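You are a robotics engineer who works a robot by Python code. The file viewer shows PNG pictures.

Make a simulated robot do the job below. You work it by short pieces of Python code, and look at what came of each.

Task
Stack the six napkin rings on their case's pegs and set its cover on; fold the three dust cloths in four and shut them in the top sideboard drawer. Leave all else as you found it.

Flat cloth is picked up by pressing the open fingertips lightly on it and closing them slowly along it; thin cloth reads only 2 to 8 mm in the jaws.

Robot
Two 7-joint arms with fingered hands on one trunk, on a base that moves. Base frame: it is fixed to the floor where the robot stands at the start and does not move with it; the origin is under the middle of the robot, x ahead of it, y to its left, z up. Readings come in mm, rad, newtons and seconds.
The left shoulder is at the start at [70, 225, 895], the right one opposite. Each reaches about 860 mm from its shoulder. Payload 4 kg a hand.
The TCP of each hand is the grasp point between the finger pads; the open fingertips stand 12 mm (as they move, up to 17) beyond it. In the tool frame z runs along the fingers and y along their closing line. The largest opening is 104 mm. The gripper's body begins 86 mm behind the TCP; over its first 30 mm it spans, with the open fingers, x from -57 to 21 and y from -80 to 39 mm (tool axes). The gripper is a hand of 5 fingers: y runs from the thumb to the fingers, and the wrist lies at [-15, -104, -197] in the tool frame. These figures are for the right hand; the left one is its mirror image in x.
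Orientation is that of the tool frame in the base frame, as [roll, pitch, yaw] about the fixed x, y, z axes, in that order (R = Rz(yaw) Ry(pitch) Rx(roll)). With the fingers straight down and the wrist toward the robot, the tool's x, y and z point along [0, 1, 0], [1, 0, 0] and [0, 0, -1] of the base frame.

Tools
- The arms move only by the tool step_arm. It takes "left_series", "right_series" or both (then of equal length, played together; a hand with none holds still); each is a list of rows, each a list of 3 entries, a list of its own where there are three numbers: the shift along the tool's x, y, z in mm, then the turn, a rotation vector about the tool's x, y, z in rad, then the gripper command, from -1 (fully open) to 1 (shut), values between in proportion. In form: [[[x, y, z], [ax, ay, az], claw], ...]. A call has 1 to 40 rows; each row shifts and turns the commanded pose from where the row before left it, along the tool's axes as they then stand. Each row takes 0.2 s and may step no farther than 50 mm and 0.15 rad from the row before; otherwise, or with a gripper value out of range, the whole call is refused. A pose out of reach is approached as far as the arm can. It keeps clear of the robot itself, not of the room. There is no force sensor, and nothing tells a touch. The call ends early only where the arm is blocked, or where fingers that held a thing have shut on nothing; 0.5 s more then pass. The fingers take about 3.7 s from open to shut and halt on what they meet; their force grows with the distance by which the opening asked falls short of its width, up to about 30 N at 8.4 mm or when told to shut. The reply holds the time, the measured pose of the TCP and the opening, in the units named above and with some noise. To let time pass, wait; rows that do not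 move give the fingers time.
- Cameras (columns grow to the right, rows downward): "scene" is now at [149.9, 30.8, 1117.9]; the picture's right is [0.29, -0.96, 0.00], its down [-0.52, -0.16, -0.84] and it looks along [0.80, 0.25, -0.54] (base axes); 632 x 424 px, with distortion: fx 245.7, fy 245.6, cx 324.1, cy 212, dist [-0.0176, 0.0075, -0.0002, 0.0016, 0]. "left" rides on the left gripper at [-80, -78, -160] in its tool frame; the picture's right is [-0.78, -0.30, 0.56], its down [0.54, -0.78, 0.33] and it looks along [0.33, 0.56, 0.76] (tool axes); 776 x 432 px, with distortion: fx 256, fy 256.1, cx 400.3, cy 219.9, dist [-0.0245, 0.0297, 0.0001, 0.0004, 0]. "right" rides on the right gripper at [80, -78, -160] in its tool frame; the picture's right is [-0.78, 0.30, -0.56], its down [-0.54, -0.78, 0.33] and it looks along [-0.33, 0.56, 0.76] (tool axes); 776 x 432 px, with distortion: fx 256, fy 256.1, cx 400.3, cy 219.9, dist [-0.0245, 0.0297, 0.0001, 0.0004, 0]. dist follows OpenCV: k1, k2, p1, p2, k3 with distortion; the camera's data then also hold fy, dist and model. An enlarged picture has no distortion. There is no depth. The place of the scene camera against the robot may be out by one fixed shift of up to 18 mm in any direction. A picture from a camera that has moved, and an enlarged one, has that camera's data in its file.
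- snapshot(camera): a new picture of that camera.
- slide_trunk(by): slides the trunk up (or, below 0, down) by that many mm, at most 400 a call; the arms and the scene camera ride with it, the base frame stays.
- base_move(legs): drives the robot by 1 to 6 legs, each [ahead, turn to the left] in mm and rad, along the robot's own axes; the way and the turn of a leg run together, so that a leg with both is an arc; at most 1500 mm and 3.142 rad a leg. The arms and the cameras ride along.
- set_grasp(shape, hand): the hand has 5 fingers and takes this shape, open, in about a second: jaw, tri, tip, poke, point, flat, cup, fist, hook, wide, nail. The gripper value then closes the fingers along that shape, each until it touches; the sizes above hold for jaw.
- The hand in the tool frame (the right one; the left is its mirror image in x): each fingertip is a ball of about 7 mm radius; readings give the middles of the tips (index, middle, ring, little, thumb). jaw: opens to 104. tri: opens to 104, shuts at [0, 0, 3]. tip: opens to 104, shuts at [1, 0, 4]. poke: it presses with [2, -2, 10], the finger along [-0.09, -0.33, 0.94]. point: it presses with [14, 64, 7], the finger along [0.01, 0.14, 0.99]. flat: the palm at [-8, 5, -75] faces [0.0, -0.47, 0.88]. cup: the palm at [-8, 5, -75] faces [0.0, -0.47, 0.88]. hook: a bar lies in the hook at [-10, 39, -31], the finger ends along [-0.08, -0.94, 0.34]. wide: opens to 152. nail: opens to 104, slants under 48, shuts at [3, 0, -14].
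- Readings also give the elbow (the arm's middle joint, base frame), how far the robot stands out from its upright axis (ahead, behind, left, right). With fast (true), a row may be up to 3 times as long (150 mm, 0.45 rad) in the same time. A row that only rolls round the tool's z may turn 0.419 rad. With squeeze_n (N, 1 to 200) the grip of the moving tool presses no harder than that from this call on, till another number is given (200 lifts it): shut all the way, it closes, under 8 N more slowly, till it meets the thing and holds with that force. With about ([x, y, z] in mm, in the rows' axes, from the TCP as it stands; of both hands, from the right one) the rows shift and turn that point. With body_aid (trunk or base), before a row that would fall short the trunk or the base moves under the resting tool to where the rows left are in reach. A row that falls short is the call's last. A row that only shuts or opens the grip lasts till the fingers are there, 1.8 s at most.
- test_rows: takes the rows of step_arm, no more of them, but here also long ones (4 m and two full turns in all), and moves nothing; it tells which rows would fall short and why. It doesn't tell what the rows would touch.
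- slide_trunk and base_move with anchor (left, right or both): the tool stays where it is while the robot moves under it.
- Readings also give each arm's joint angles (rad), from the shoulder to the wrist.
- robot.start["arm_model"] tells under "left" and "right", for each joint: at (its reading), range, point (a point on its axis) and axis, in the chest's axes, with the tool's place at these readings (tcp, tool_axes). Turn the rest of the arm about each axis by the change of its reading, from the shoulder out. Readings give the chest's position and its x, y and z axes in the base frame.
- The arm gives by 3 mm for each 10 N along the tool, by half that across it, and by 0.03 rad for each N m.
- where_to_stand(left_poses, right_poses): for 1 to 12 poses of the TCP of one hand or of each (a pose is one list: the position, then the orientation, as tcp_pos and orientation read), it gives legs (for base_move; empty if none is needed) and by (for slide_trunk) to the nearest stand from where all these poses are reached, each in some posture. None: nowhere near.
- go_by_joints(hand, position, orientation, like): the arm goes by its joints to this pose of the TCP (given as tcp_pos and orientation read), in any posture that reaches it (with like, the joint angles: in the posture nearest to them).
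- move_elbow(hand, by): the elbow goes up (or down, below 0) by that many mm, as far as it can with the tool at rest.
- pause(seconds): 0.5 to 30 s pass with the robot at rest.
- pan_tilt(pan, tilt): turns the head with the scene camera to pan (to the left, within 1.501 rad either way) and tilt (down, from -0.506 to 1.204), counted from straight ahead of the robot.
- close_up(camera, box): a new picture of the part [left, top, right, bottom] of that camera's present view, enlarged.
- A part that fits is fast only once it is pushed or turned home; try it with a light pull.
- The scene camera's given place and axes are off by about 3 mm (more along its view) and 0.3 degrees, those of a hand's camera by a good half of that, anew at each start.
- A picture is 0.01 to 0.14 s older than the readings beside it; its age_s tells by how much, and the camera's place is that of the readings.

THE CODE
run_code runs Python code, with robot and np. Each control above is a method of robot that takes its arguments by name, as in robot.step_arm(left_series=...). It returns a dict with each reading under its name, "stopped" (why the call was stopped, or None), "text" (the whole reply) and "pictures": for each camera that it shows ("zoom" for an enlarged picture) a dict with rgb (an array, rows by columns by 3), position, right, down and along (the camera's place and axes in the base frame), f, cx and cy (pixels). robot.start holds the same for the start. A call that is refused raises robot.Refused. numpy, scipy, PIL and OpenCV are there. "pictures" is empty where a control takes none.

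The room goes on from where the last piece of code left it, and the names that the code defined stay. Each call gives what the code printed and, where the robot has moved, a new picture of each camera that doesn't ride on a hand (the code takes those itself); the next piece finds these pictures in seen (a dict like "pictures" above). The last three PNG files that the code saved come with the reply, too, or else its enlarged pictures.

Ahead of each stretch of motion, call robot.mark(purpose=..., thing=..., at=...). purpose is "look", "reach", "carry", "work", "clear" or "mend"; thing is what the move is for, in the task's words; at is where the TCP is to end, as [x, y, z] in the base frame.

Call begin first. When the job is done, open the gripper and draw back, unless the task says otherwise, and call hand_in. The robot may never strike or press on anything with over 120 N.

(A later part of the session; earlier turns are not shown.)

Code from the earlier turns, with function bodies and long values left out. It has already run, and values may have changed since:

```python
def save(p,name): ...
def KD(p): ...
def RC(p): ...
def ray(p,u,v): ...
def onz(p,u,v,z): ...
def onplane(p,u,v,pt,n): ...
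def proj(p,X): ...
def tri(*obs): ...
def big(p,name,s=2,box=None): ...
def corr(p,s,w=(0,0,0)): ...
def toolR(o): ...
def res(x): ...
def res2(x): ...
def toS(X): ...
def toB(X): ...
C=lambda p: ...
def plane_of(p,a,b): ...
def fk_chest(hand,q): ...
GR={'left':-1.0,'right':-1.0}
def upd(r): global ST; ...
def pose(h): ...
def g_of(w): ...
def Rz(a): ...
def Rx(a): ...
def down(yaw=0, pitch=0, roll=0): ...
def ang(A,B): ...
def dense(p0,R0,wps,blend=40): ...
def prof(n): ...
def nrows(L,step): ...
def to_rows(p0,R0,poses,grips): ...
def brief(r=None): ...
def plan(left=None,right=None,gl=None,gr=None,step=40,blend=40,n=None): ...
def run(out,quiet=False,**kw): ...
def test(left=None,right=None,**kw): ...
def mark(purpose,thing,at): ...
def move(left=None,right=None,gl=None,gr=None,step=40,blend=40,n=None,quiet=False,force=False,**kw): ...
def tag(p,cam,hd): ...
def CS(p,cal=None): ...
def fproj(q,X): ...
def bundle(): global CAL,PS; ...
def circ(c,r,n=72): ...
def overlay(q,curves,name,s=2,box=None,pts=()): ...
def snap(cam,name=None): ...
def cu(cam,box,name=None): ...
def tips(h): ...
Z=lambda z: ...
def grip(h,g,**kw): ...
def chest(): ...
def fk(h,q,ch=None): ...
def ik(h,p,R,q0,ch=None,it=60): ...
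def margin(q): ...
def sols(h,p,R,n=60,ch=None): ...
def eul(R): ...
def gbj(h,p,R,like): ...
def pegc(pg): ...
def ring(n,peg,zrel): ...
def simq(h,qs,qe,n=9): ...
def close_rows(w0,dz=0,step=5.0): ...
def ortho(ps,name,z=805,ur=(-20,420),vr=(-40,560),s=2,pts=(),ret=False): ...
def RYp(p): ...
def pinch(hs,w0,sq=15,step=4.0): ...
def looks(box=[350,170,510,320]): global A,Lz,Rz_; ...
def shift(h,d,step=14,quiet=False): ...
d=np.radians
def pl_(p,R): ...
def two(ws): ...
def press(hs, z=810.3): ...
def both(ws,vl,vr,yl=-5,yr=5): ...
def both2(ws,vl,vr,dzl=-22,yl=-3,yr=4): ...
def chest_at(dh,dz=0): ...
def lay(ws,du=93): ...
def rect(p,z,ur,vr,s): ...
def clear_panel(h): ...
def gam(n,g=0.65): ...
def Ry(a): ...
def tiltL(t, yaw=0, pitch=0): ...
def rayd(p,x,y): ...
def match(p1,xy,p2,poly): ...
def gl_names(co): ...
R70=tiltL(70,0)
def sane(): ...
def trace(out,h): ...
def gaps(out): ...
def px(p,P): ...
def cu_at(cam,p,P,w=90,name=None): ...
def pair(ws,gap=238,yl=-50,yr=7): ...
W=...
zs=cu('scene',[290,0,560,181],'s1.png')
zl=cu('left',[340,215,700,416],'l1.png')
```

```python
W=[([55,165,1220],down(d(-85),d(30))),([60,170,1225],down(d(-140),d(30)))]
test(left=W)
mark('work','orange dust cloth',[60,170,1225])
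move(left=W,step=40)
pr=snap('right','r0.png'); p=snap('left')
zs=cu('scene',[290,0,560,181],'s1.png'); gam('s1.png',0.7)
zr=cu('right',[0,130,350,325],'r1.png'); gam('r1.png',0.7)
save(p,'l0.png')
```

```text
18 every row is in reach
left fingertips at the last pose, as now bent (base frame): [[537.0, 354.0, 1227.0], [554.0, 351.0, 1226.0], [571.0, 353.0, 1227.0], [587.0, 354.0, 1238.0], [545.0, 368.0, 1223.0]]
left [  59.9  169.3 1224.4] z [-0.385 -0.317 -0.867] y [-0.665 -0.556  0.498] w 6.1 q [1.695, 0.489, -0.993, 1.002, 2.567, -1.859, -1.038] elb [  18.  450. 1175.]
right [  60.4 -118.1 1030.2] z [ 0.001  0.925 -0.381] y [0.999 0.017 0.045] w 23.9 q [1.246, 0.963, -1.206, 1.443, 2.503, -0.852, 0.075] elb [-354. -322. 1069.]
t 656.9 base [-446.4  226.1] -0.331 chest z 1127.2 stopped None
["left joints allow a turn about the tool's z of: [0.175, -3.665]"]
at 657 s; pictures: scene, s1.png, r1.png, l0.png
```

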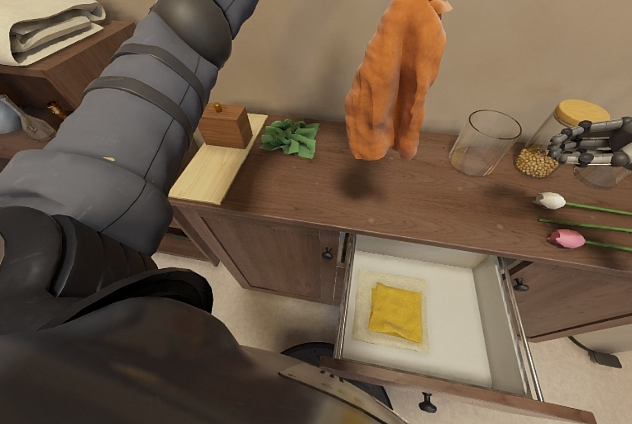

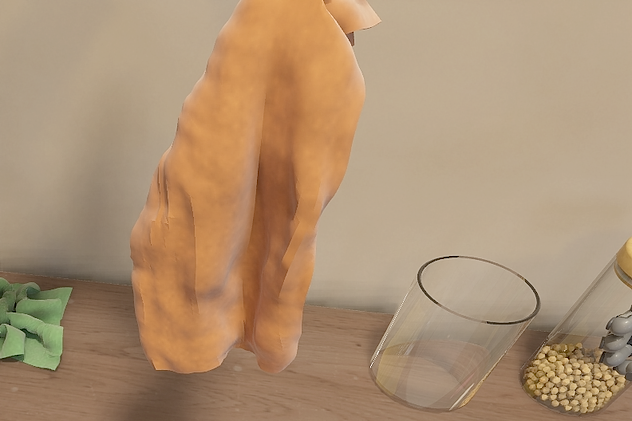

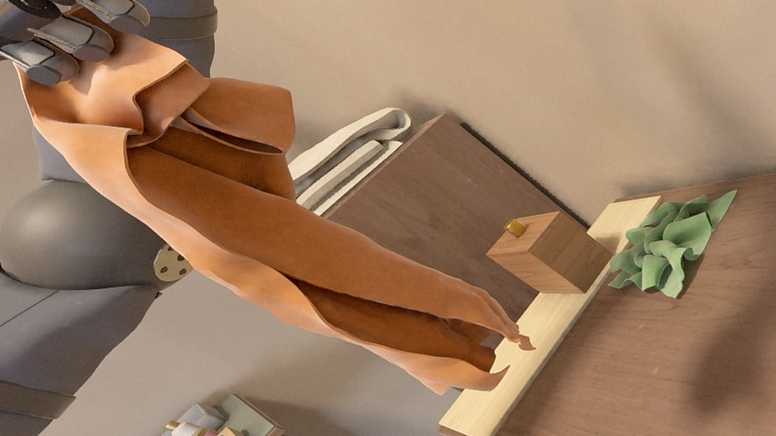

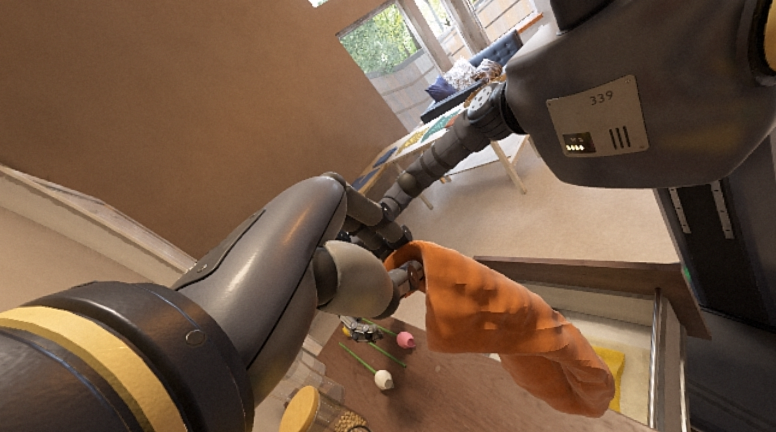

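```python
zr2=cu('right',[170,240,280,320],'r1.png'); gam('r1.png',0.65)
zs2=cu('scene',[340,110,440,177],'s1.png'); gam('s1.png',0.65)
zr3=cu('right',[0,125,170,235],'r2.png'); gam('r2.png',0.65)
print(match(zr,(445,393),zs,[(250,360),(270,375),(295,362),(303,320)]))
```

```text
(array([   4.7,  126.8, 1029.3]), 0.0, array([293., 363.]))
at 657 s; pictures: r1.png, s1.png, r2.png
```

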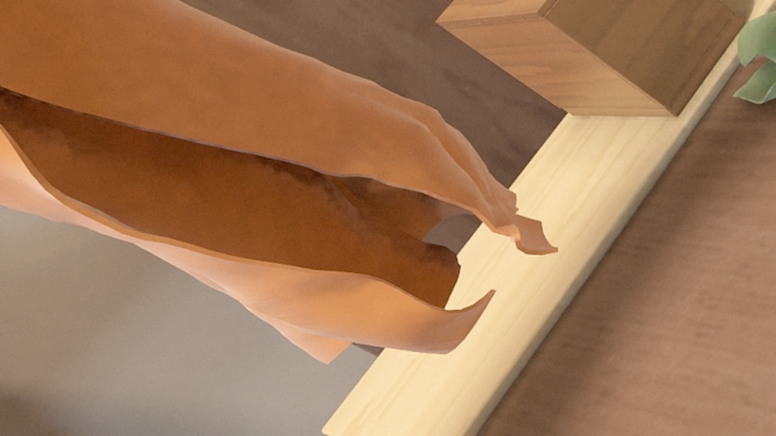

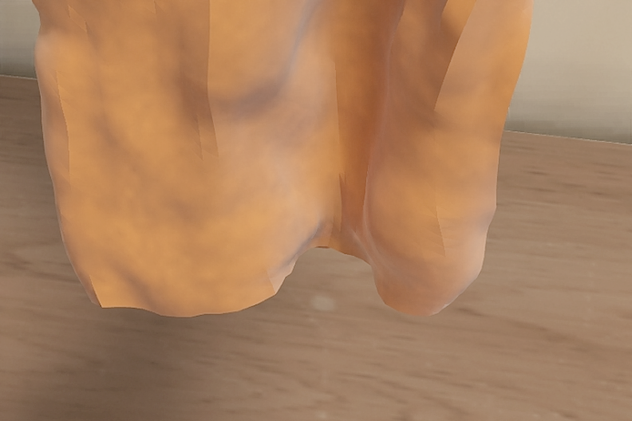

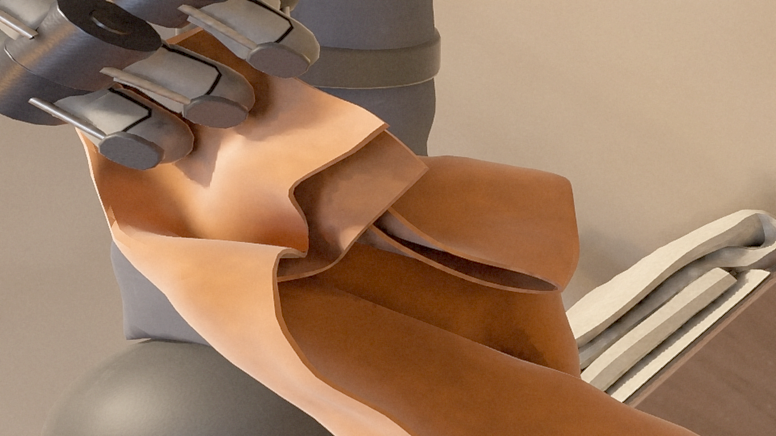

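```python
q=CS(zr2)
for n_,xy in [('d',(495,290)),('bend',(450,352)),('c?',(328,363)),('edge',(380,283)),('edge2',(130,235))]:
    o_,dd=ray(q,*xy); print(n_,[(o_+dd*(vv-o_[1])/dd[1]).round() for vv in (110,125,140)])
for pos in ([60,170,1225],[40,120,1200]):
  for p_ in (30,10,0,-15):
    for y_ in (-170,-190,-210):
        o_=plan([(pos,down(d((y_-140)/2),d((p_+30)/2))),(pos,down(d(y_),d(p_)))],None)
        t_=robot.test_rows(**{k:v[:40] for k,v in o_.items()})['text']
        print(pos,p_,y_,t_[:130].replace('\n',' '))
```

```text
d [array([  29.,  110., 1017.]), array([  31.,  125., 1011.]), array([  33.,  140., 1004.])]
bend [array([  14.,  110., 1017.]), array([  16.,  125., 1010.]), array([  17.,  140., 1004.])]
c? [array([   2.,  110., 1036.]), array([   3.,  125., 1031.]), array([   4.,  140., 1025.])]
edge [array([  19.,  110., 1038.]), array([  21.,  125., 1033.]), array([  23.,  140., 1027.])]
edge2 [array([   6.,  110., 1081.]), array([   7.,  125., 1077.]), array([   8.,  140., 1074.])]
[60, 170, 1225] 30 -170 left hand would fall short: row 3, 4, 5 (row 3: joint 6 at its end (1 is at the shoulder); short by 0.0 mm and 0.07 rad; the last 
[60, 170, 1225] 30 -190 left hand would fall short: row 3, 4, 5, 6, 7, 8 (row 3: joint 5, 6 at its end (1 is at the shoulder); short by 0.0 mm and 0.052 r
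[60, 170, 1225] 30 -210 left hand would fall short: row 3, 4, 5, 6, 7, 8, 9, 10, 11 (row 3: joint 5, 6 at its end (1 is at the shoulder); short by 0.0 mm 
[60, 170, 1225] 10 -170 left hand would fall short: row 4, 5, 6 (row 4: joint 5, 6 at its end (1 is at the shoulder); short by 1.0 mm and 0.105 rad; the l
[60, 170, 1225] 10 -190 left hand would fall short: row 4, 5, 6, 7, 8, 9 (row 4: joint 5, 6 at its end (1 is at the shoulder); short by 1.0 mm and 0.105 r
[60, 170, 1225] 10 -210 left hand would fall short: row 4, 5, 6, 7, 8, 9, 10, 11, 12 (row 4: joint 5, 6 at its end (1 is at the shoulder); short by 1.0 mm
[60, 170, 1225] 0 -170 left hand would fall short: row 5, 6, 7 (row 5: joint 5, 6 at its end (1 is at the shoulder); short by 1.0 mm and 0.087 rad; the l
[60, 170, 1225] 0 -190 left hand would fall short: row 4, 5, 6, 7, 8, 9 (row 4: joint 5, 6 at its end (1 is at the shoulder); short by 2.0 mm and 0.122 r
[60, 170, 1225] 0 -210 left hand would fall short: row 4, 5, 6, 7, 8, 9, 10, 11, 12 (row 4: joint 5, 6 at its end (1 is at the shoulder); short by 1.0 mm
[60, 170, 1225] -15 -170 every row is in reach left fingertips at the last pose, as now bent (base frame): [[535.0, 362.0, 1218.0], [548.0, 352.0, 1218.0],
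[60, 170, 1225] -15 -190 left hand would fall short: row 5, 6, 7, 8 (row 5: joint 5, 6 at its end (1 is at the shoulder); short by 1.0 mm and 0.105 rad; an
[60, 170, 1225] -15 -210 left hand would fall short: row 4, 5, 6, 7, 8, 9, 10, 11, 12 (row 4: joint 5, 6 at its end (1 is at the shoulder); short by 1.0 mm
[40, 120, 1200] 30 -170 left hand would fall short: row 4, 5 (row 4: joint 5, 6 at its end (1 is at the shoulder); short by 3.0 mm and 0.07 rad; the last 
[40, 120, 1200] 30 -190 left hand would fall short: row 4, 5, 6, 7, 8 (row 4: joint 5, 6 at its end (1 is at the shoulder); short by 12.0 mm and 0.105 rad
[40, 120, 1200] 30 -210 left hand would fall short: row 4, 5, 6, 7, 8, 9, 10, 11 (row 4: joint 5, 6 at its end (1 is at the shoulder); short by 11.0 mm an
[40, 120, 1200] 10 -170 left hand would fall short: row 6 (row 6: joint 5, 6 at its end (1 is at the shoulder); short by 1.0 mm and 0.087 rad; the last po
[40, 120, 1200] 10 -190 left hand would fall short: row 4, 5, 6, 7, 8, 9 (row 4: joint 5, 6 at its end (1 is at the shoulder); short by 4.0 mm and 0.035 r
[40, 120, 1200] 10 -210 left hand would fall short: row 4, 5, 6, 7, 8, 9, 10, 11, 12 (row 4: joint 5, 6 at its end (1 is at the shoulder); short by 7.0 mm
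[40, 120, 1200] 0 -170 every row is in reach left fingertips at the last pose, as now bent (base frame): [[546.0, 309.0, 1196.0], [560.0, 299.0, 1196.0],
[40, 120, 1200] 0 -190 left hand would fall short: row 5, 6, 7, 8, 9 (row 5: joint 5, 6 at its end (1 is at the shoulder); short by 10.0 mm and 0.122 rad
[40, 120, 1200] 0 -210 left hand would fall short: row 4, 5, 6, 7, 8, 9, 10, 11, 12 (row 4: joint 5, 6 at its end (1 is at the shoulder); short by 5.0 mm
[40, 120, 1200] -15 -170 every row is in reach left fingertips at the last pose, as now bent (base frame): [[547.0, 310.0, 1193.0], [561.0, 299.0, 1194.0],
[40, 120, 1200] -15 -190 left hand would fall short: row 7 (row 7: joint 5, 6 at its end (1 is at the shoulder); short by 3.0 mm and 0.105 rad; another pos
[40, 120, 1200] -15 -210 left hand would fall short: row 5, 6, 7, 8, 9, 10, 12 (row 5: joint 5, 6 at its end (1 is at the shoulder); short by 8.0 mm and 0.
at 657 s; pictures: scene
```

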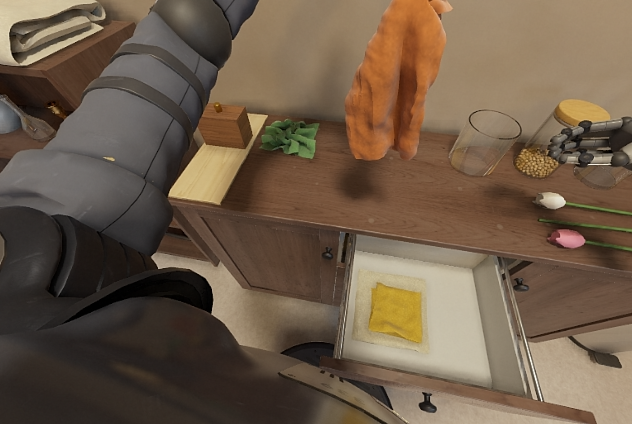

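```python
for az in (0,20,35,50):
  for tl in (70,85):
    Rr=Rz(d(az))@tiltL(tl)
    G=np.array([22,128,1018.])
    o_=plan(None,[(G-Rr[:,2]*90,Rr),(G,Rr)])
    t_=robot.test_rows(**{k:v[:40] for k,v in o_.items()})['text']
    print(az,tl,(G-Rr[:,2]*90).round(),(G+Rr@np.array([80,-78,-160])).round(),t_[:130].replace('\n',' '))
```

```text
0 70 [  22.   43. 1049.] [ -56.    5. 1148.] every row is in reach right fingertips at the last pose, as now bent (base frame): [[552.0, 325.0, 1022.0], [555.0, 320.0, 1006.0]
0 85 [  22.   38. 1026.] [ -56.  -24. 1112.] every row is in reach right fingertips at the last pose, as now bent (base frame): [[552.0, 324.0, 1024.0], [553.0, 323.0, 1007.0]
20 70 [  51.   49. 1049.] [  -9.  -14. 1148.] every row is in reach right fingertips at the last pose, as now bent (base frame): [[546.0, 328.0, 1022.0], [551.0, 325.0, 1006.0]
20 85 [  53.   44. 1026.] [   1.  -42. 1112.] every row is in reach right fingertips at the last pose, as now bent (base frame): [[547.0, 328.0, 1023.0], [548.0, 327.0, 1007.0]
35 70 [  71.   59. 1049.] [  29.  -17. 1148.] every row is in reach right fingertips at the last pose, as now bent (base frame): [[541.0, 329.0, 1022.0], [546.0, 327.0, 1006.0]
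35 85 [  73.   55. 1026.] [  46.  -42. 1112.] every row is in reach right fingertips at the last pose, as now bent (base frame): [[542.0, 329.0, 1024.0], [543.0, 328.0, 1007.0]
50 70 [  87.   74. 1049.] [  66.  -11. 1148.] every row is in reach right fingertips at the last pose, as now bent (base frame): [[535.0, 329.0, 1022.0], [541.0, 328.0, 1006.0]
50 85 [  91.   70. 1026.] [  89.  -30. 1112.] every row is in reach right fingertips at the last pose, as now bent (base frame): [[537.0, 329.0, 1024.0], [538.0, 328.0, 1007.0]
at 657 s; pictures: scene
```

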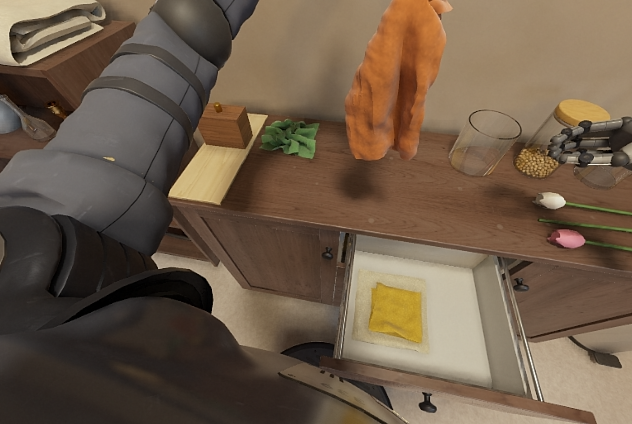

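```python
Rr=Rz(d(50))@tiltL(70)
mark('reach','free corner of the orange dust cloth',[25,125,1018])
move(right=[([87,70,1049],Rr)],step=40)
pr2=snap('right','r0.png')
zr4=cu_at('right',pr2,[20,130,1025],220,'r1.png'); gam('r1.png',0.65)
```

```text
left [  60.   169.2 1224.2] z [-0.387 -0.319 -0.865] y [-0.664 -0.555  0.502] w 6.1 q [1.691, 0.49, -0.991, 1.005, 2.569, -1.855, -1.038] elb [  19.  451. 1175.]
right [  86.6   70.2 1049.1] z [-0.719  0.605 -0.342] y [0.643 0.766 0.002] w 23.9 q [1.431, 0.075, -1.138, 0.489, 2.435, -1.744, -0.195] elb [-145. -125. 1090.]
t 659.6 base [-446.4  226.1] -0.331 chest z 1127.7 stopped None
["right joints allow a turn about the tool's z of: [1.396, -0.175]"]
at 660 s; pictures: scene, r0.png, r1.png
```

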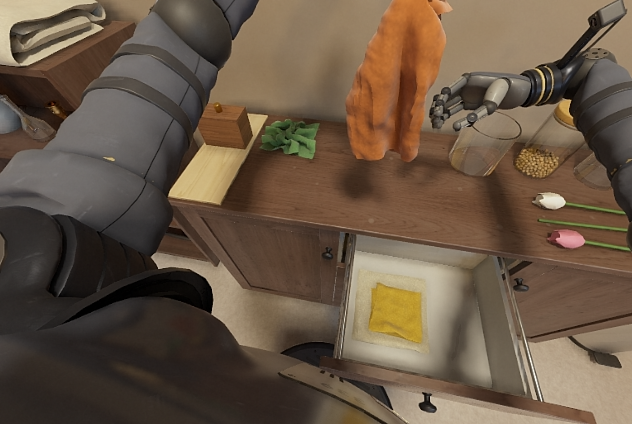

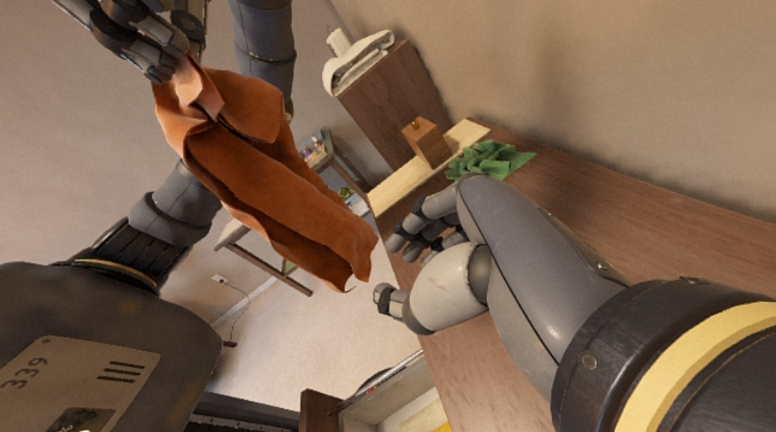

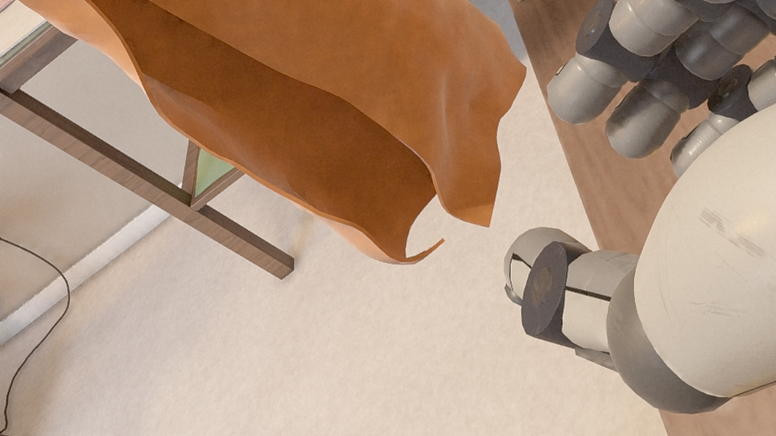

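```python
print('d',tri((CS(zr2),495,290),(CS(zr4),443,240)))
print('c',tri((CS(zr2),557,250),(CS(zr4),490,226)))
for n_,xy in [('d bend',(415,262)),('d edge',(395,261)),('d edge 2',(365,233)),('d edge 3',(310,207)),('d edge 4',(230,163))]:
    print(n_,match(zr4,xy,zr2,[(130,235),(250,262),(380,283),(450,310),(495,290)]))
for n_,xy in [('c edge',(445,210)),('c edge2',(430,170)),('c edge 3',(350,105))]:
    print(n_,match(zr4,xy,zr2,[(0,88),(150,130),(330,175),(420,190),(490,228),(525,252),(557,250)]))
for n_,xy in [('c bottom',(498,140)),('c bottom2',(526,68))]:
    print(n_,match(zr4,xy,zr2,[(557,250),(540,222),(515,210),(510,188),(470,140),(430,108)]))
for n_,xy in [('d bottom',(406,245)),('d bottom2',(415,215)),('d bottom3',(436,195))]:
    print(n_,match(zr4,xy,zr2,[(495,290),(450,352),(380,348),(350,343),(328,363)]),match(zr4,xy,zr2,[(445,308),(460,265),(450,248),(425,240)]))
```

```text
d (array([  29.793,  120.679, 1013.516]), [1.2, 1.2])
c (array([  43.156,  118.742, 1008.354]), [1.7, 1.7])
d bend (array([  22.4,  114.5, 1020. ]), 0.1, array([454., 308.]))
d edge (array([  20.8,  111.9, 1026.8]), 0.1, array([427., 301.]))
d edge 2 (array([  19.6,  117. , 1036.6]), 0.0, array([375., 282.]))
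d edge 3 (array([  14.5,  120.8, 1051.5]), 0.1, array([288., 268.]))
d edge 4 (array([   8.2,  127. , 1073.5]), 0.2, array([150., 240.]))
c edge (array([  39.9,  115. , 1028.2]), 0.1, array([475., 220.]))
c edge2 (array([  41.3,  125.7, 1034. ]), 0.2, array([438., 200.]))
c edge 3 (array([  34.8,  140.5, 1057.4]), 0.1, array([300., 168.]))
c bottom (array([  53.3,  146.6, 1011.6]), 0.0, array([513., 202.]))
c bottom2 (array([ 62.4, 198.3, 990.4]), 0.0, array([514., 206.]))
d bottom (array([  14.5,  132.6, 1011.7]), 0.1, array([427., 351.])) (array([  30.5,  105.2, 1034.5]), 0.0, array([442., 245.]))
d bottom2 (array([  15.6,  148.5, 1006.1]), 0.0, array([424., 350.])) (array([  32.2,  117.6, 1030.8]), 0.0, array([438., 244.]))
d bottom3 (array([ 18.6, 162.3, 996.6]), 0.1, array([441., 352.])) (array([  27.2,  144.8, 1010.4]), 0.0, array([448., 299.]))
at 660 s; pictures: none, as the robot has not moved
```

```python
G=np.array([31,133,1022.])
mark('reach','two free corners of the orange dust cloth',G)
move(right=[(G-R70[:,2]*62+np.array([8,0,0]),Rz(d(8))@R70),(G-R70[:,2]*32,R70)],gr=g_of(52),step=30)
pr3=snap('right','r0.png')
zr5=cu_at('right',pr3,[31,125,1020],200,'r1.png'); gam('r1.png',0.65)
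print(tips('right').round())
```

```text
left [  60.1  169.2 1224.1] z [-0.388 -0.32  -0.865] y [-0.663 -0.554  0.503] w 6.1 q [1.691, 0.492, -0.991, 1.005, 2.569, -1.855, -1.038] elb [  19.  451. 1175.]
right [  31.4  102.7 1033.1] z [ 0.     0.94  -0.342] y [1.    0.    0.002] w 50.5 q [1.494, 0.805, -1.609, 1.96, 1.789, -0.22, 1.038] elb [-297. -302. 1108.]
t 662.7 base [-446.4  226.1] -0.331 chest z 1127.8 stopped None
["right joints allow a turn about the tool's z of: [2.793, 0.0]"]
[[  64.  109. 1038.]
 [  64.  102. 1021.]
 [  65.   92. 1006.]
 [  65.   76.  997.]
 [  -3.  105. 1032.]]
at 663 s; pictures: scene, r0.png, r1.png
```

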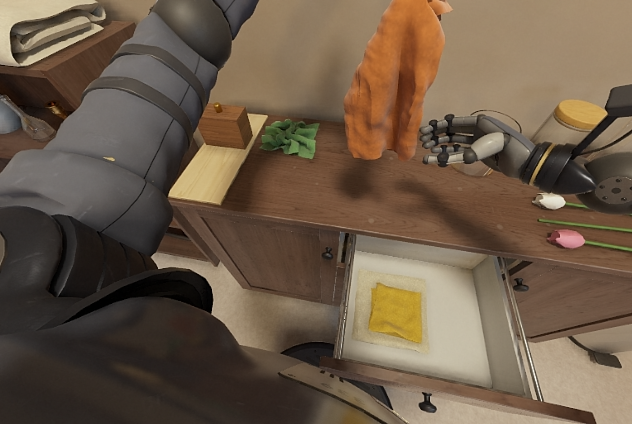

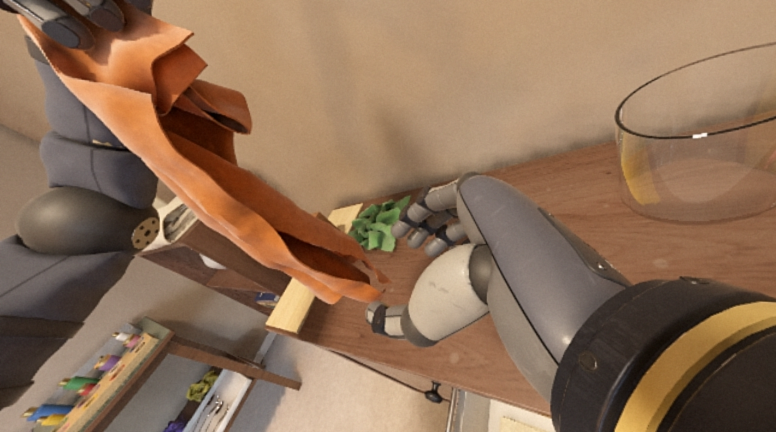

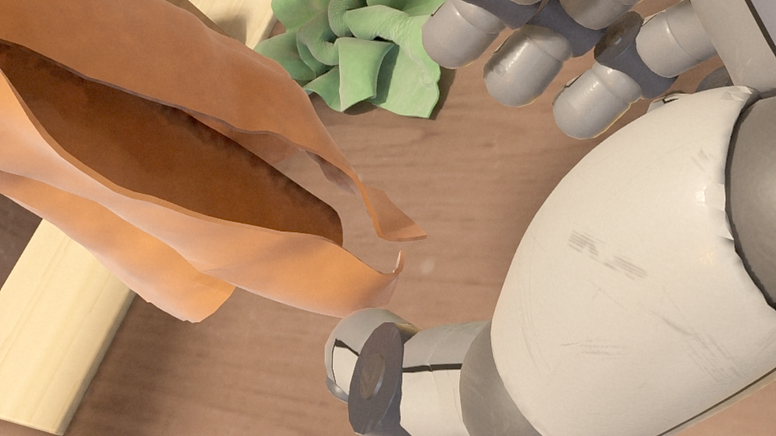

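```python
print('d',tri((CS(zr2),495,290),(CS(zr4),443,240),(CS(zr5),402,251)), tri((CS(zr4),443,240),(CS(zr5),402,251)))
print('c',tri((CS(zr2),557,250),(CS(zr4),490,226),(CS(zr5),427,236)), tri((CS(zr4),490,226),(CS(zr5),427,236)))
for n_,xy in [('d bend',(415,262)),('d edge',(395,261)),('d edge 2',(365,233))]:
    print(n_,match(zr4,xy,zr5,[(120,192),(230,220),(325,237),(380,272),(397,272),(402,251)]))
for n_,xy in [('d bottom',(406,250)),('d bottom2',(415,215))]:
    print(n_,match(zr4,xy,zr5,[(402,251),(400,275),(385,305),(340,318),(290,305),(235,287)]))
print('c bottom',match(zr4,(498,140),zr5,[(427,236),(385,190),(360,180),(330,135),(285,68)]))
print('c edge',match(zr4,(445,210),zr5,[(427,236),(382,238),(360,190),(300,145),(240,130)]))
```

```text
d (array([  28.631,  125.153, 1011.545]), [2.6, 1.4, 1.9]) (array([  27.249,  125.542, 1011.895]), [1.0, 1.0])
c (array([  40.173,  128.522, 1002.478]), [5.7, 2.0, 4.3]) (array([  37.001,  131.248, 1000.069]), [0.8, 0.8])
d bend (array([  20. ,  119.7, 1017. ]), 1.2, array([396., 272.]))
d edge (array([  17.9,  116.7, 1022.6]), 0.0, array([393., 272.]))
d edge 2 (array([  17.2,  120.9, 1033.6]), 0.0, array([343., 249.]))
d bottom (array([  14.2,  130.9, 1011.5]), 0.0, array([368., 310.]))
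d bottom2 (array([  14.9,  149.8, 1005. ]), 0.0, array([325., 314.]))
c bottom (array([  50. ,  155.7, 1004.5]), 0.1, array([362., 181.]))
c edge (array([  30.5,  133.8, 1012.3]), 0.1, array([382., 238.]))
at 663 s; pictures: none, as the robot has not moved
```

```python
G=np.array([30.5,141,1020.])
move(right=[(G,R70)],step=20,quiet=True)
rows=[[[0,0,0.5],[0,0,0],g_of(w)] for w in np.arange(47,13,-4.5)]+[[[0,0,0],[0,0,0],1.0]]
run({'right_series':rows},squeeze_n=16); GR['right']=1.0
pr3=snap('right','r0.png')
zr5=cu_at('right',pr3,pose('right')[0],160,'r1.png'); gam('r1.png',0.65)
zs=cu('scene',[290,0,560,181],'s1.png'); gam('s1.png',0.7)
```

```text
left [  60.   169.2 1224.2] z [-0.388 -0.32  -0.865] y [-0.663 -0.554  0.503] w 6.1 q [1.689, 0.492, -0.99, 1.005, 2.567, -1.855, -1.038] elb [  19.  451. 1175.]
right [  31.   144.3 1018.3] z [ 0.     0.94  -0.342] y [1.    0.    0.002] w 11.0 q [1.457, 0.707, -1.614, 1.976, 1.215, -0.208, 1.592] elb [-270. -285. 1097.]
t 667.6 base [-446.4  226.1] -0.331 chest z 1128.0 stopped None
["right joints allow a turn about the tool's z of: [2.793, -6.283]"]
at 668 s; pictures: scene, r0.png, r1.png, s1.png
```

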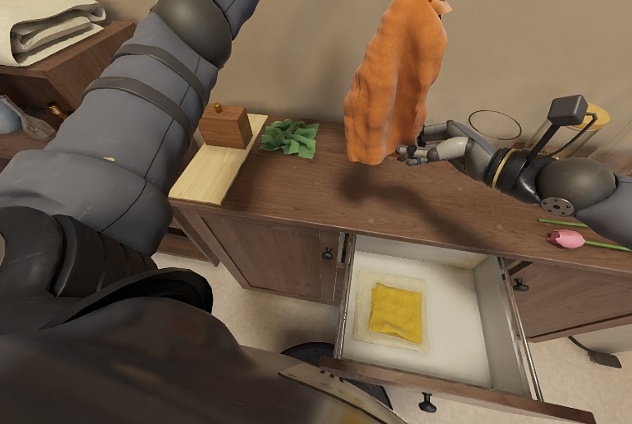

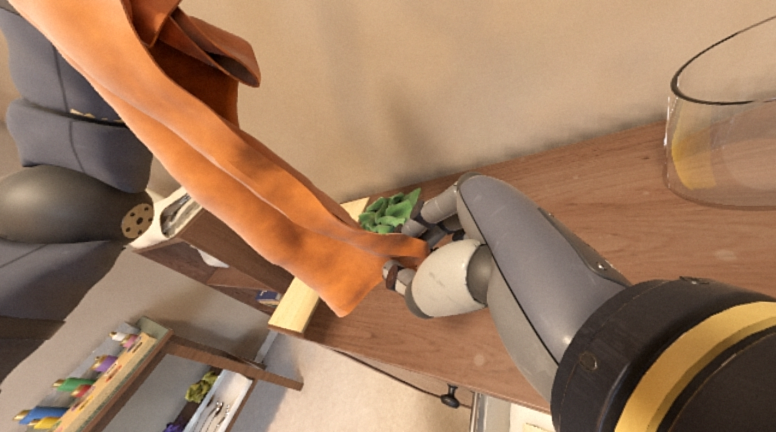

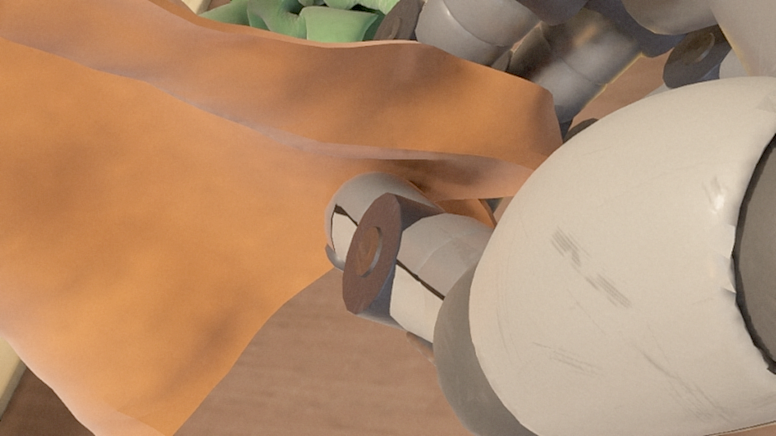

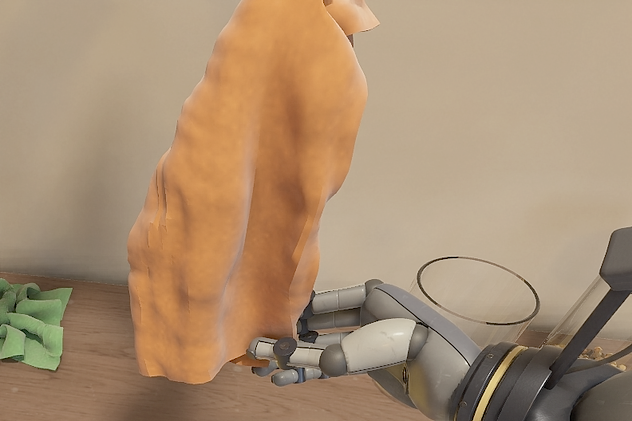

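```python
def spread_path(M0,M1,th0,L0,L1,yl0,yl1,pl0,pl1,yr1,pr1,du0,N=4):
    Ls=[];Rs_=[]
    for k in range(1,N+1):
        s_=k/N; th=d(th0+(90-th0)*s_); L=L0+(L1-L0)*s_; M=np.array(M0)*(1-s_)+np.array(M1)*s_
        e=np.array([du0*(1-s_),np.sin(th),np.cos(th)]); e/=np.linalg.norm(e)
        Ls.append((M+e*L/2,down(d(yl0+(yl1-yl0)*s_),d(pl0+(pl1-pl0)*s_))))
        Rs_.append((M-e*L/2,tiltL(70*(1-s_),yr1*s_,pr1*s_)))
    return dict(left=Ls,right=Rs_)
SPW=spread_path([45,157,1121],[45,132,1020],7,209,218,-140,-16,30,14,10,14,0.14)
test(**SPW); gaps(plan(**SPW))
```

```text
20 every row is in reach
left fingertips at the last pose, as now bent (base frame): [[507.0, 414.0, 1019.0], [499.0, 429.0, 1018.0], [490.0, 442.0, 1021.0], [484.0, 456.0, 1033.0], [492.0, 411.0, 1018.0]]
right fingertips at the last pose, as now bent (base frame): [[623.0, 251.0, 1021.0], [634.0, 237.0, 1020.0], [643.0, 224.0, 1021.0], [654.0, 212.0, 1035.0], [616.0, 236.0, 1020.0]]
tcp gap [209. 207. 207. 208. 209. 209. 209. 209. 210. 211. 211. 211. 212. 213. 214. 213. 213. 215. 217. 218.]
cam gap [389. 387. 384. 379. 373. 365. 354. 342. 329. 314. 296. 277. 257. 236. 213. 189. 165. 141. 121. 114.]
at 668 s; pictures: scene
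```

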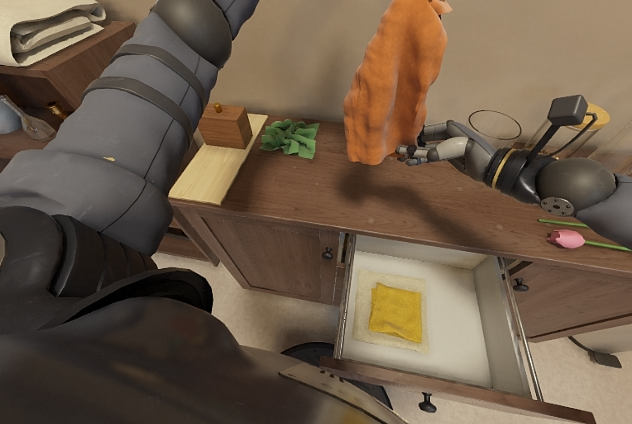

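```python
mark('work','orange dust cloth',[45,241,1020])
move(**SPW)
pr=snap('right','r0.png'); pl=snap('left','l0.png')
zs=cu('scene',[290,80,520,234],'s1.png'); gam('s1.png',0.7)
```

```text
left [  44.8  240.7 1020. ] z [ 0.236 -0.066 -0.97 ] y [ 0.931 -0.271  0.245] w 6.1 q [1.679, 0.986, -1.429, 2.471, 0.897, -1.614, 1.482] elb [ -35.  599. 1152.]
right [  44.3   23.8 1019.7] z [ 0.23   0.04  -0.972] y [0.958 0.165 0.233] w 8.7 q [1.969, 0.653, -1.824, 2.077, 1.031, -0.935, 1.197] elb [-273. -270. 1229.]
t 672.8 base [-446.4  226.1] -0.331 chest z 1127.3 stopped None
["left joints allow a turn about the tool's z of: [4.363, -1.396]", "right joints allow a turn about the tool's z of: [2.094, -3.665]"]
at 673 s; pictures: scene, r0.png, l0.png, s1.png
```

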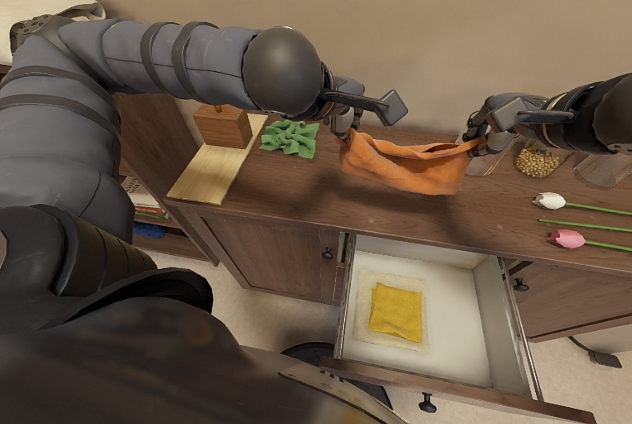

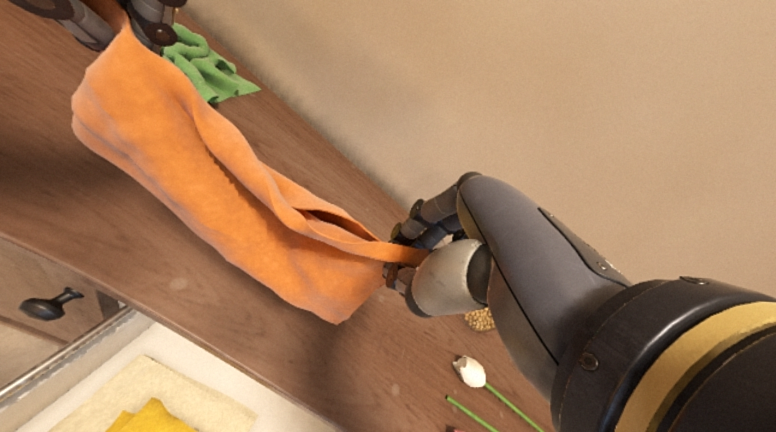

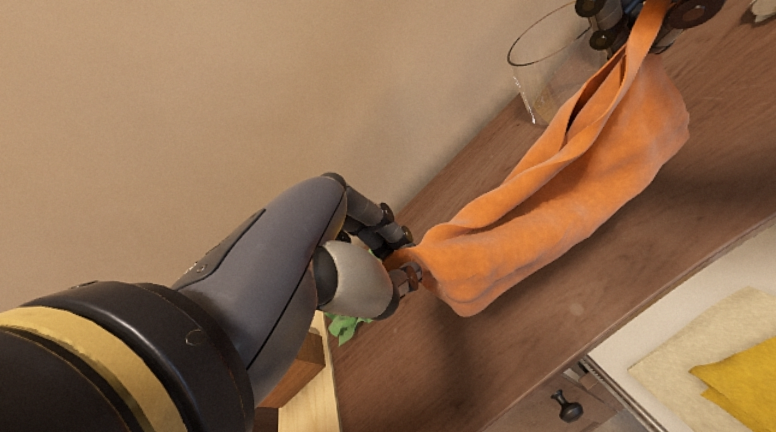

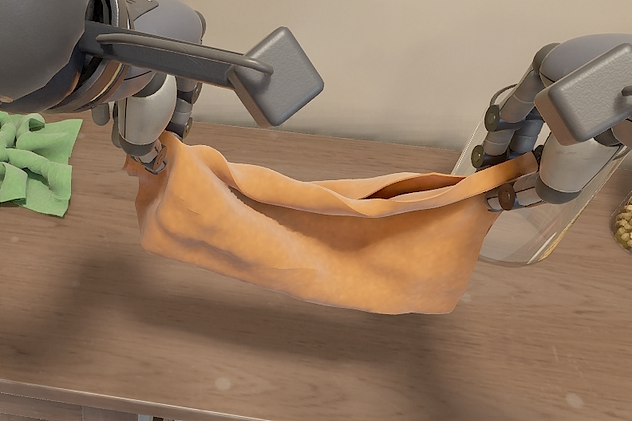

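```python
print('M\'',tri((CS(zs),452,312),(CS(pr),338,324),(CS(pl),689,137)))
print('M',tri((CS(zs),143,248),(CS(pr),73,133),(CS(pl),466,316)))
print('mid edge',tri((CS(zs),365,202),(CS(pr),305,217),(CS(pl),578,150)))
print('mid bottom',match(zs,(290,296),pr,[(73,133),(160,195),(230,260),(338,324)]))
zr5=cu('right',[230,150,450,330],'r1.png'); gam('r1.png',0.7)
zl5=cu('left',[380,100,700,330],'l1.png'); gam('l1.png',0.7)
```

```text
M' (array([ 28.585,  16.836, 928.073]), [1.2, 1.3, 1.2])
M (array([ 24.799, 242.138, 952.994]), [3.8, 1.8, 2.2])
mid edge (array([  36.291,  100.952, 1006.925]), [5.1, 4.6, 6.4])
mid bottom (array([ 21.6, 134.7, 930.6]), 0.6, array([218., 249.]))
at 673 s; pictures: r1.png, l1.png
```

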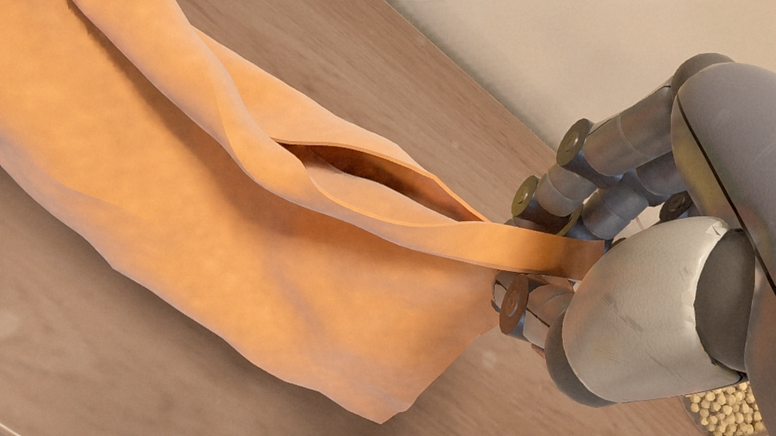

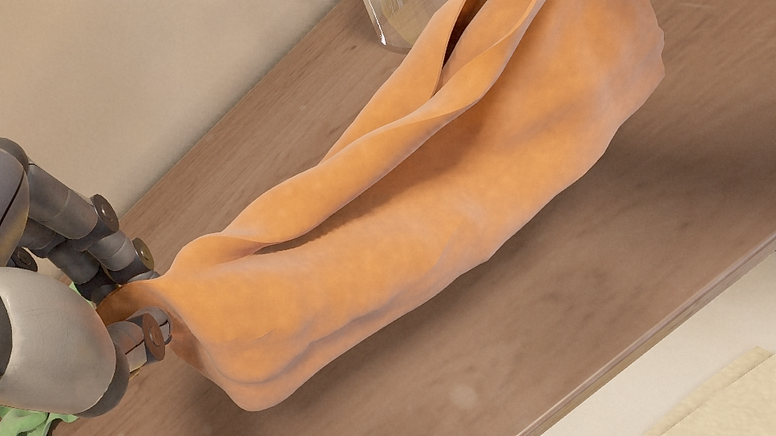

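```python
def pair2(ws,yl=-16,yr=10):
    return dict(left=[([u-6,vl,z],down(d(yl),d(p))) for u,vl,vr,z,p in ws],right=[([u,vr,z],down(d(yr),d(p))) for u,vl,vr,z,p in ws])
for pe in (-25,-15):
    LW=pair2([(30,243,21,905,6),(62,244,20,858,-4),(115,244,19,832,pe*0.7),(172,244,18,826,pe)])
    test(**LW); gaps(plan(**LW))
```

```text
10 every row is in reach
left fingertips at the last pose, as now bent (base frame): [[600.0, 485.0, 817.0], [594.0, 501.0, 817.0], [586.0, 515.0, 823.0], [587.0, 531.0, 833.0], [587.0, 485.0, 826.0]]
right fingertips at the last pose, as now bent (base frame): [[729.0, 318.0, 819.0], [740.0, 305.0, 820.0], [750.0, 293.0, 823.0], [767.0, 287.0, 834.0], [724.0, 306.0, 828.0]]
tcp gap [217. 219. 220. 222. 223. 224. 225. 225. 226. 226.]
cam gap [112. 111. 110. 109. 103.  95.  88.  80.  75.  73.]
9 every row is in reach
left fingertips at the last pose, as now bent (base frame): [[602.0, 486.0, 819.0], [595.0, 501.0, 819.0], [586.0, 515.0, 824.0], [586.0, 531.0, 835.0], [587.0, 485.0, 826.0]]
right fingertips at the last pose, as now bent (base frame): [[730.0, 319.0, 821.0], [741.0, 306.0, 822.0], [751.0, 293.0, 824.0], [766.0, 286.0, 836.0], [724.0, 306.0, 828.0]]
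tcp gap [217. 219. 221. 222. 224. 225. 225. 226. 226.]
cam gap [112. 111. 110. 108. 101.  95.  91.  88.  87.]
at 673 s; pictures: scene
```

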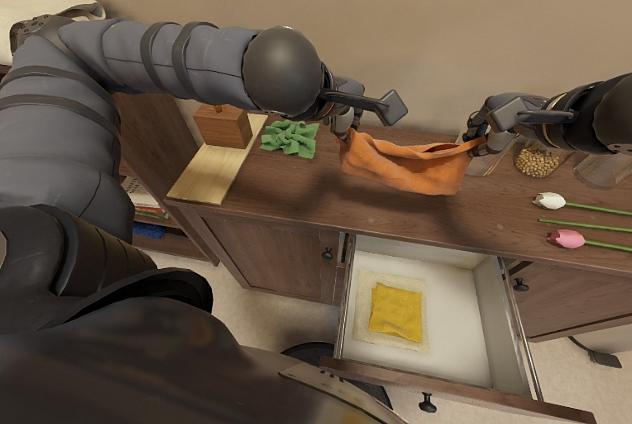

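```python
LW=pair2([(30,243,21,905,6),(62,244,20,858,-4),(115,244,19,832,-12),(168,244,18,825,-18)])
mark('work','orange dust cloth',[162,244,825])
move(**LW,step=28)
pr=snap('right','r0.png'); pl=snap('left','l0.png'); ps=snap('scene')
ortho([ps,pr,pl],'o.png',z=805,ur=(-20,240),vr=(-40,320),s=1.6)
```

```text
left [162.1 243.7 825.2] z [-0.293  0.08  -0.953] y [ 0.916 -0.262 -0.304] w 5.7 q [1.417, 0.801, -1.607, 1.642, 1.175, -1.23, 0.974] elb [  -6.  546. 1090.]
right [168.6  17.9 826.1] z [-0.298 -0.053 -0.953] y [ 0.937  0.174 -0.303] w 8.7 q [1.555, 0.086, -1.862, 0.922, 1.621, -1.007, 0.351] elb [-144. -128. 1117.]
t 675.8 base [-446.4  226.1] -0.331 chest z 1127.6 stopped None
["left joints allow a turn about the tool's z of: [2.094, -2.094]", "right joints allow a turn about the tool's z of: [1.047, -0.698]"]
at 676 s; pictures: scene, r0.png, l0.png, o.png
```

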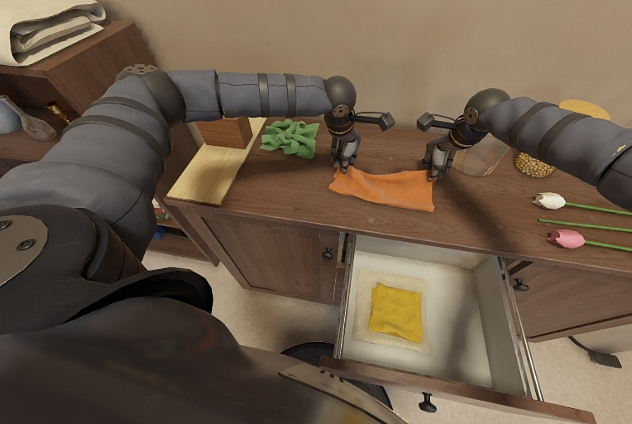

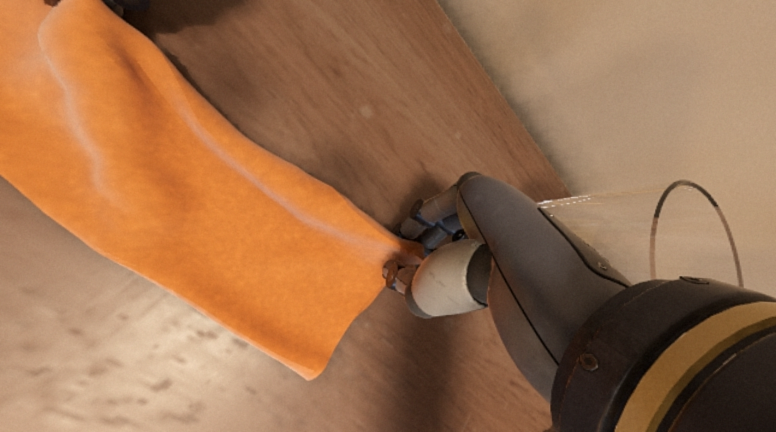

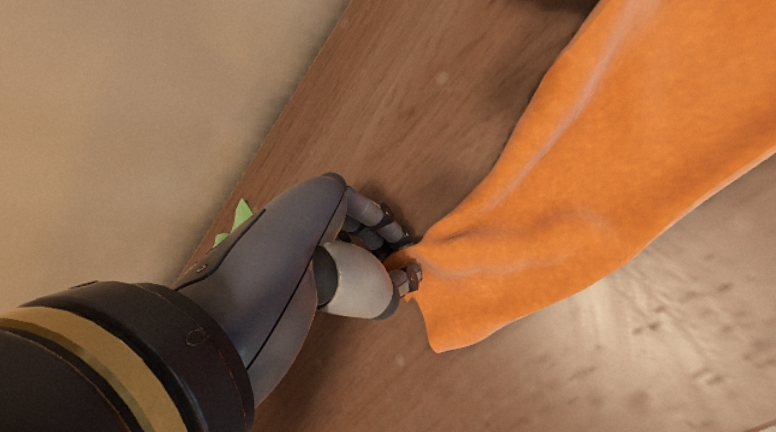

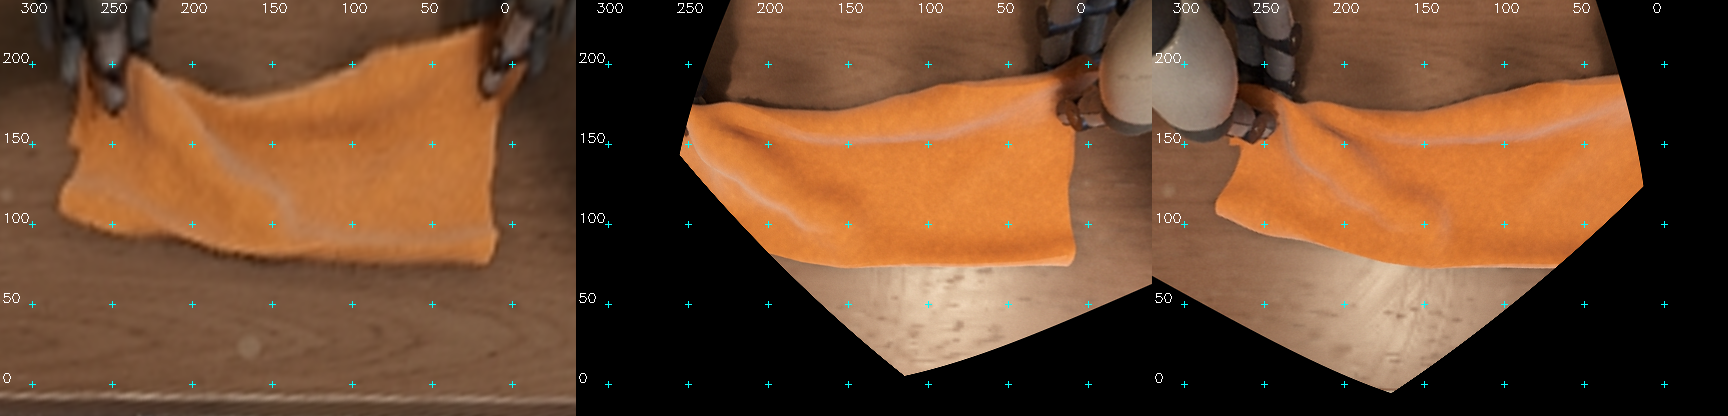

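```python
mark('work','orange dust cloth',[160,244,814])
move(left=[([160,244,814.5],down(d(-16),d(0)))],right=[([170,17,821],down(d(10),d(-14)))],step=10,quiet=True)
mark('clear','orange dust cloth',[160,262,880])
rowsL=[[[0,0,0],[0,0,0],g_of(w)] for w in (16,22,28,34,40,46,52,56)]
rowsR=[[[0,0,0],[0,0,0],g_of(w)] for w in (14,17,20,22,22,22,22,22)]
run({'left_series':rowsL,'right_series':rowsR},quiet=True); GR['left']=g_of(56); GR['right']=g_of(22)
move(left=[([160,247,840],down(d(-16),d(0))),([150,262,905],down(d(-30),d(0)))],right=[([182,2,838],down(d(10),d(-14))),([170,-12,905],down(d(25),d(-5)))],step=25)
pr=snap('right','r0.png'); pl=snap('left','l0.png'); ps=snap('scene')
ortho([ps,pr,pl],'o.png',z=805,ur=(-20,260),vr=(-40,320),s=1.6)
```

```text
left [149.8 262.1 904.3] z [ 0.005 -0.003 -1.   ] y [ 0.866 -0.501  0.006] w 56.2 q [1.517, 1.054, -1.59, 1.986, 1.031, -1.063, 0.881] elb [ -46.  617. 1118.]
right [170.  -11.2 905.1] z [-0.078 -0.039 -0.996] y [ 0.901  0.426 -0.087] w 19.8 q [1.648, 0.321, -1.766, 1.185, 1.651, -0.883, 0.098] elb [-180. -196. 1149.]
t 684.3 base [-446.4  226.1] -0.331 chest z 1127.7 stopped None
["left joints allow a turn about the tool's z of: [3.491, -2.618]", "right joints allow a turn about the tool's z of: [1.92, -0.873]"]
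at 684 s; pictures: scene, r0.png, l0.png, o.png
```

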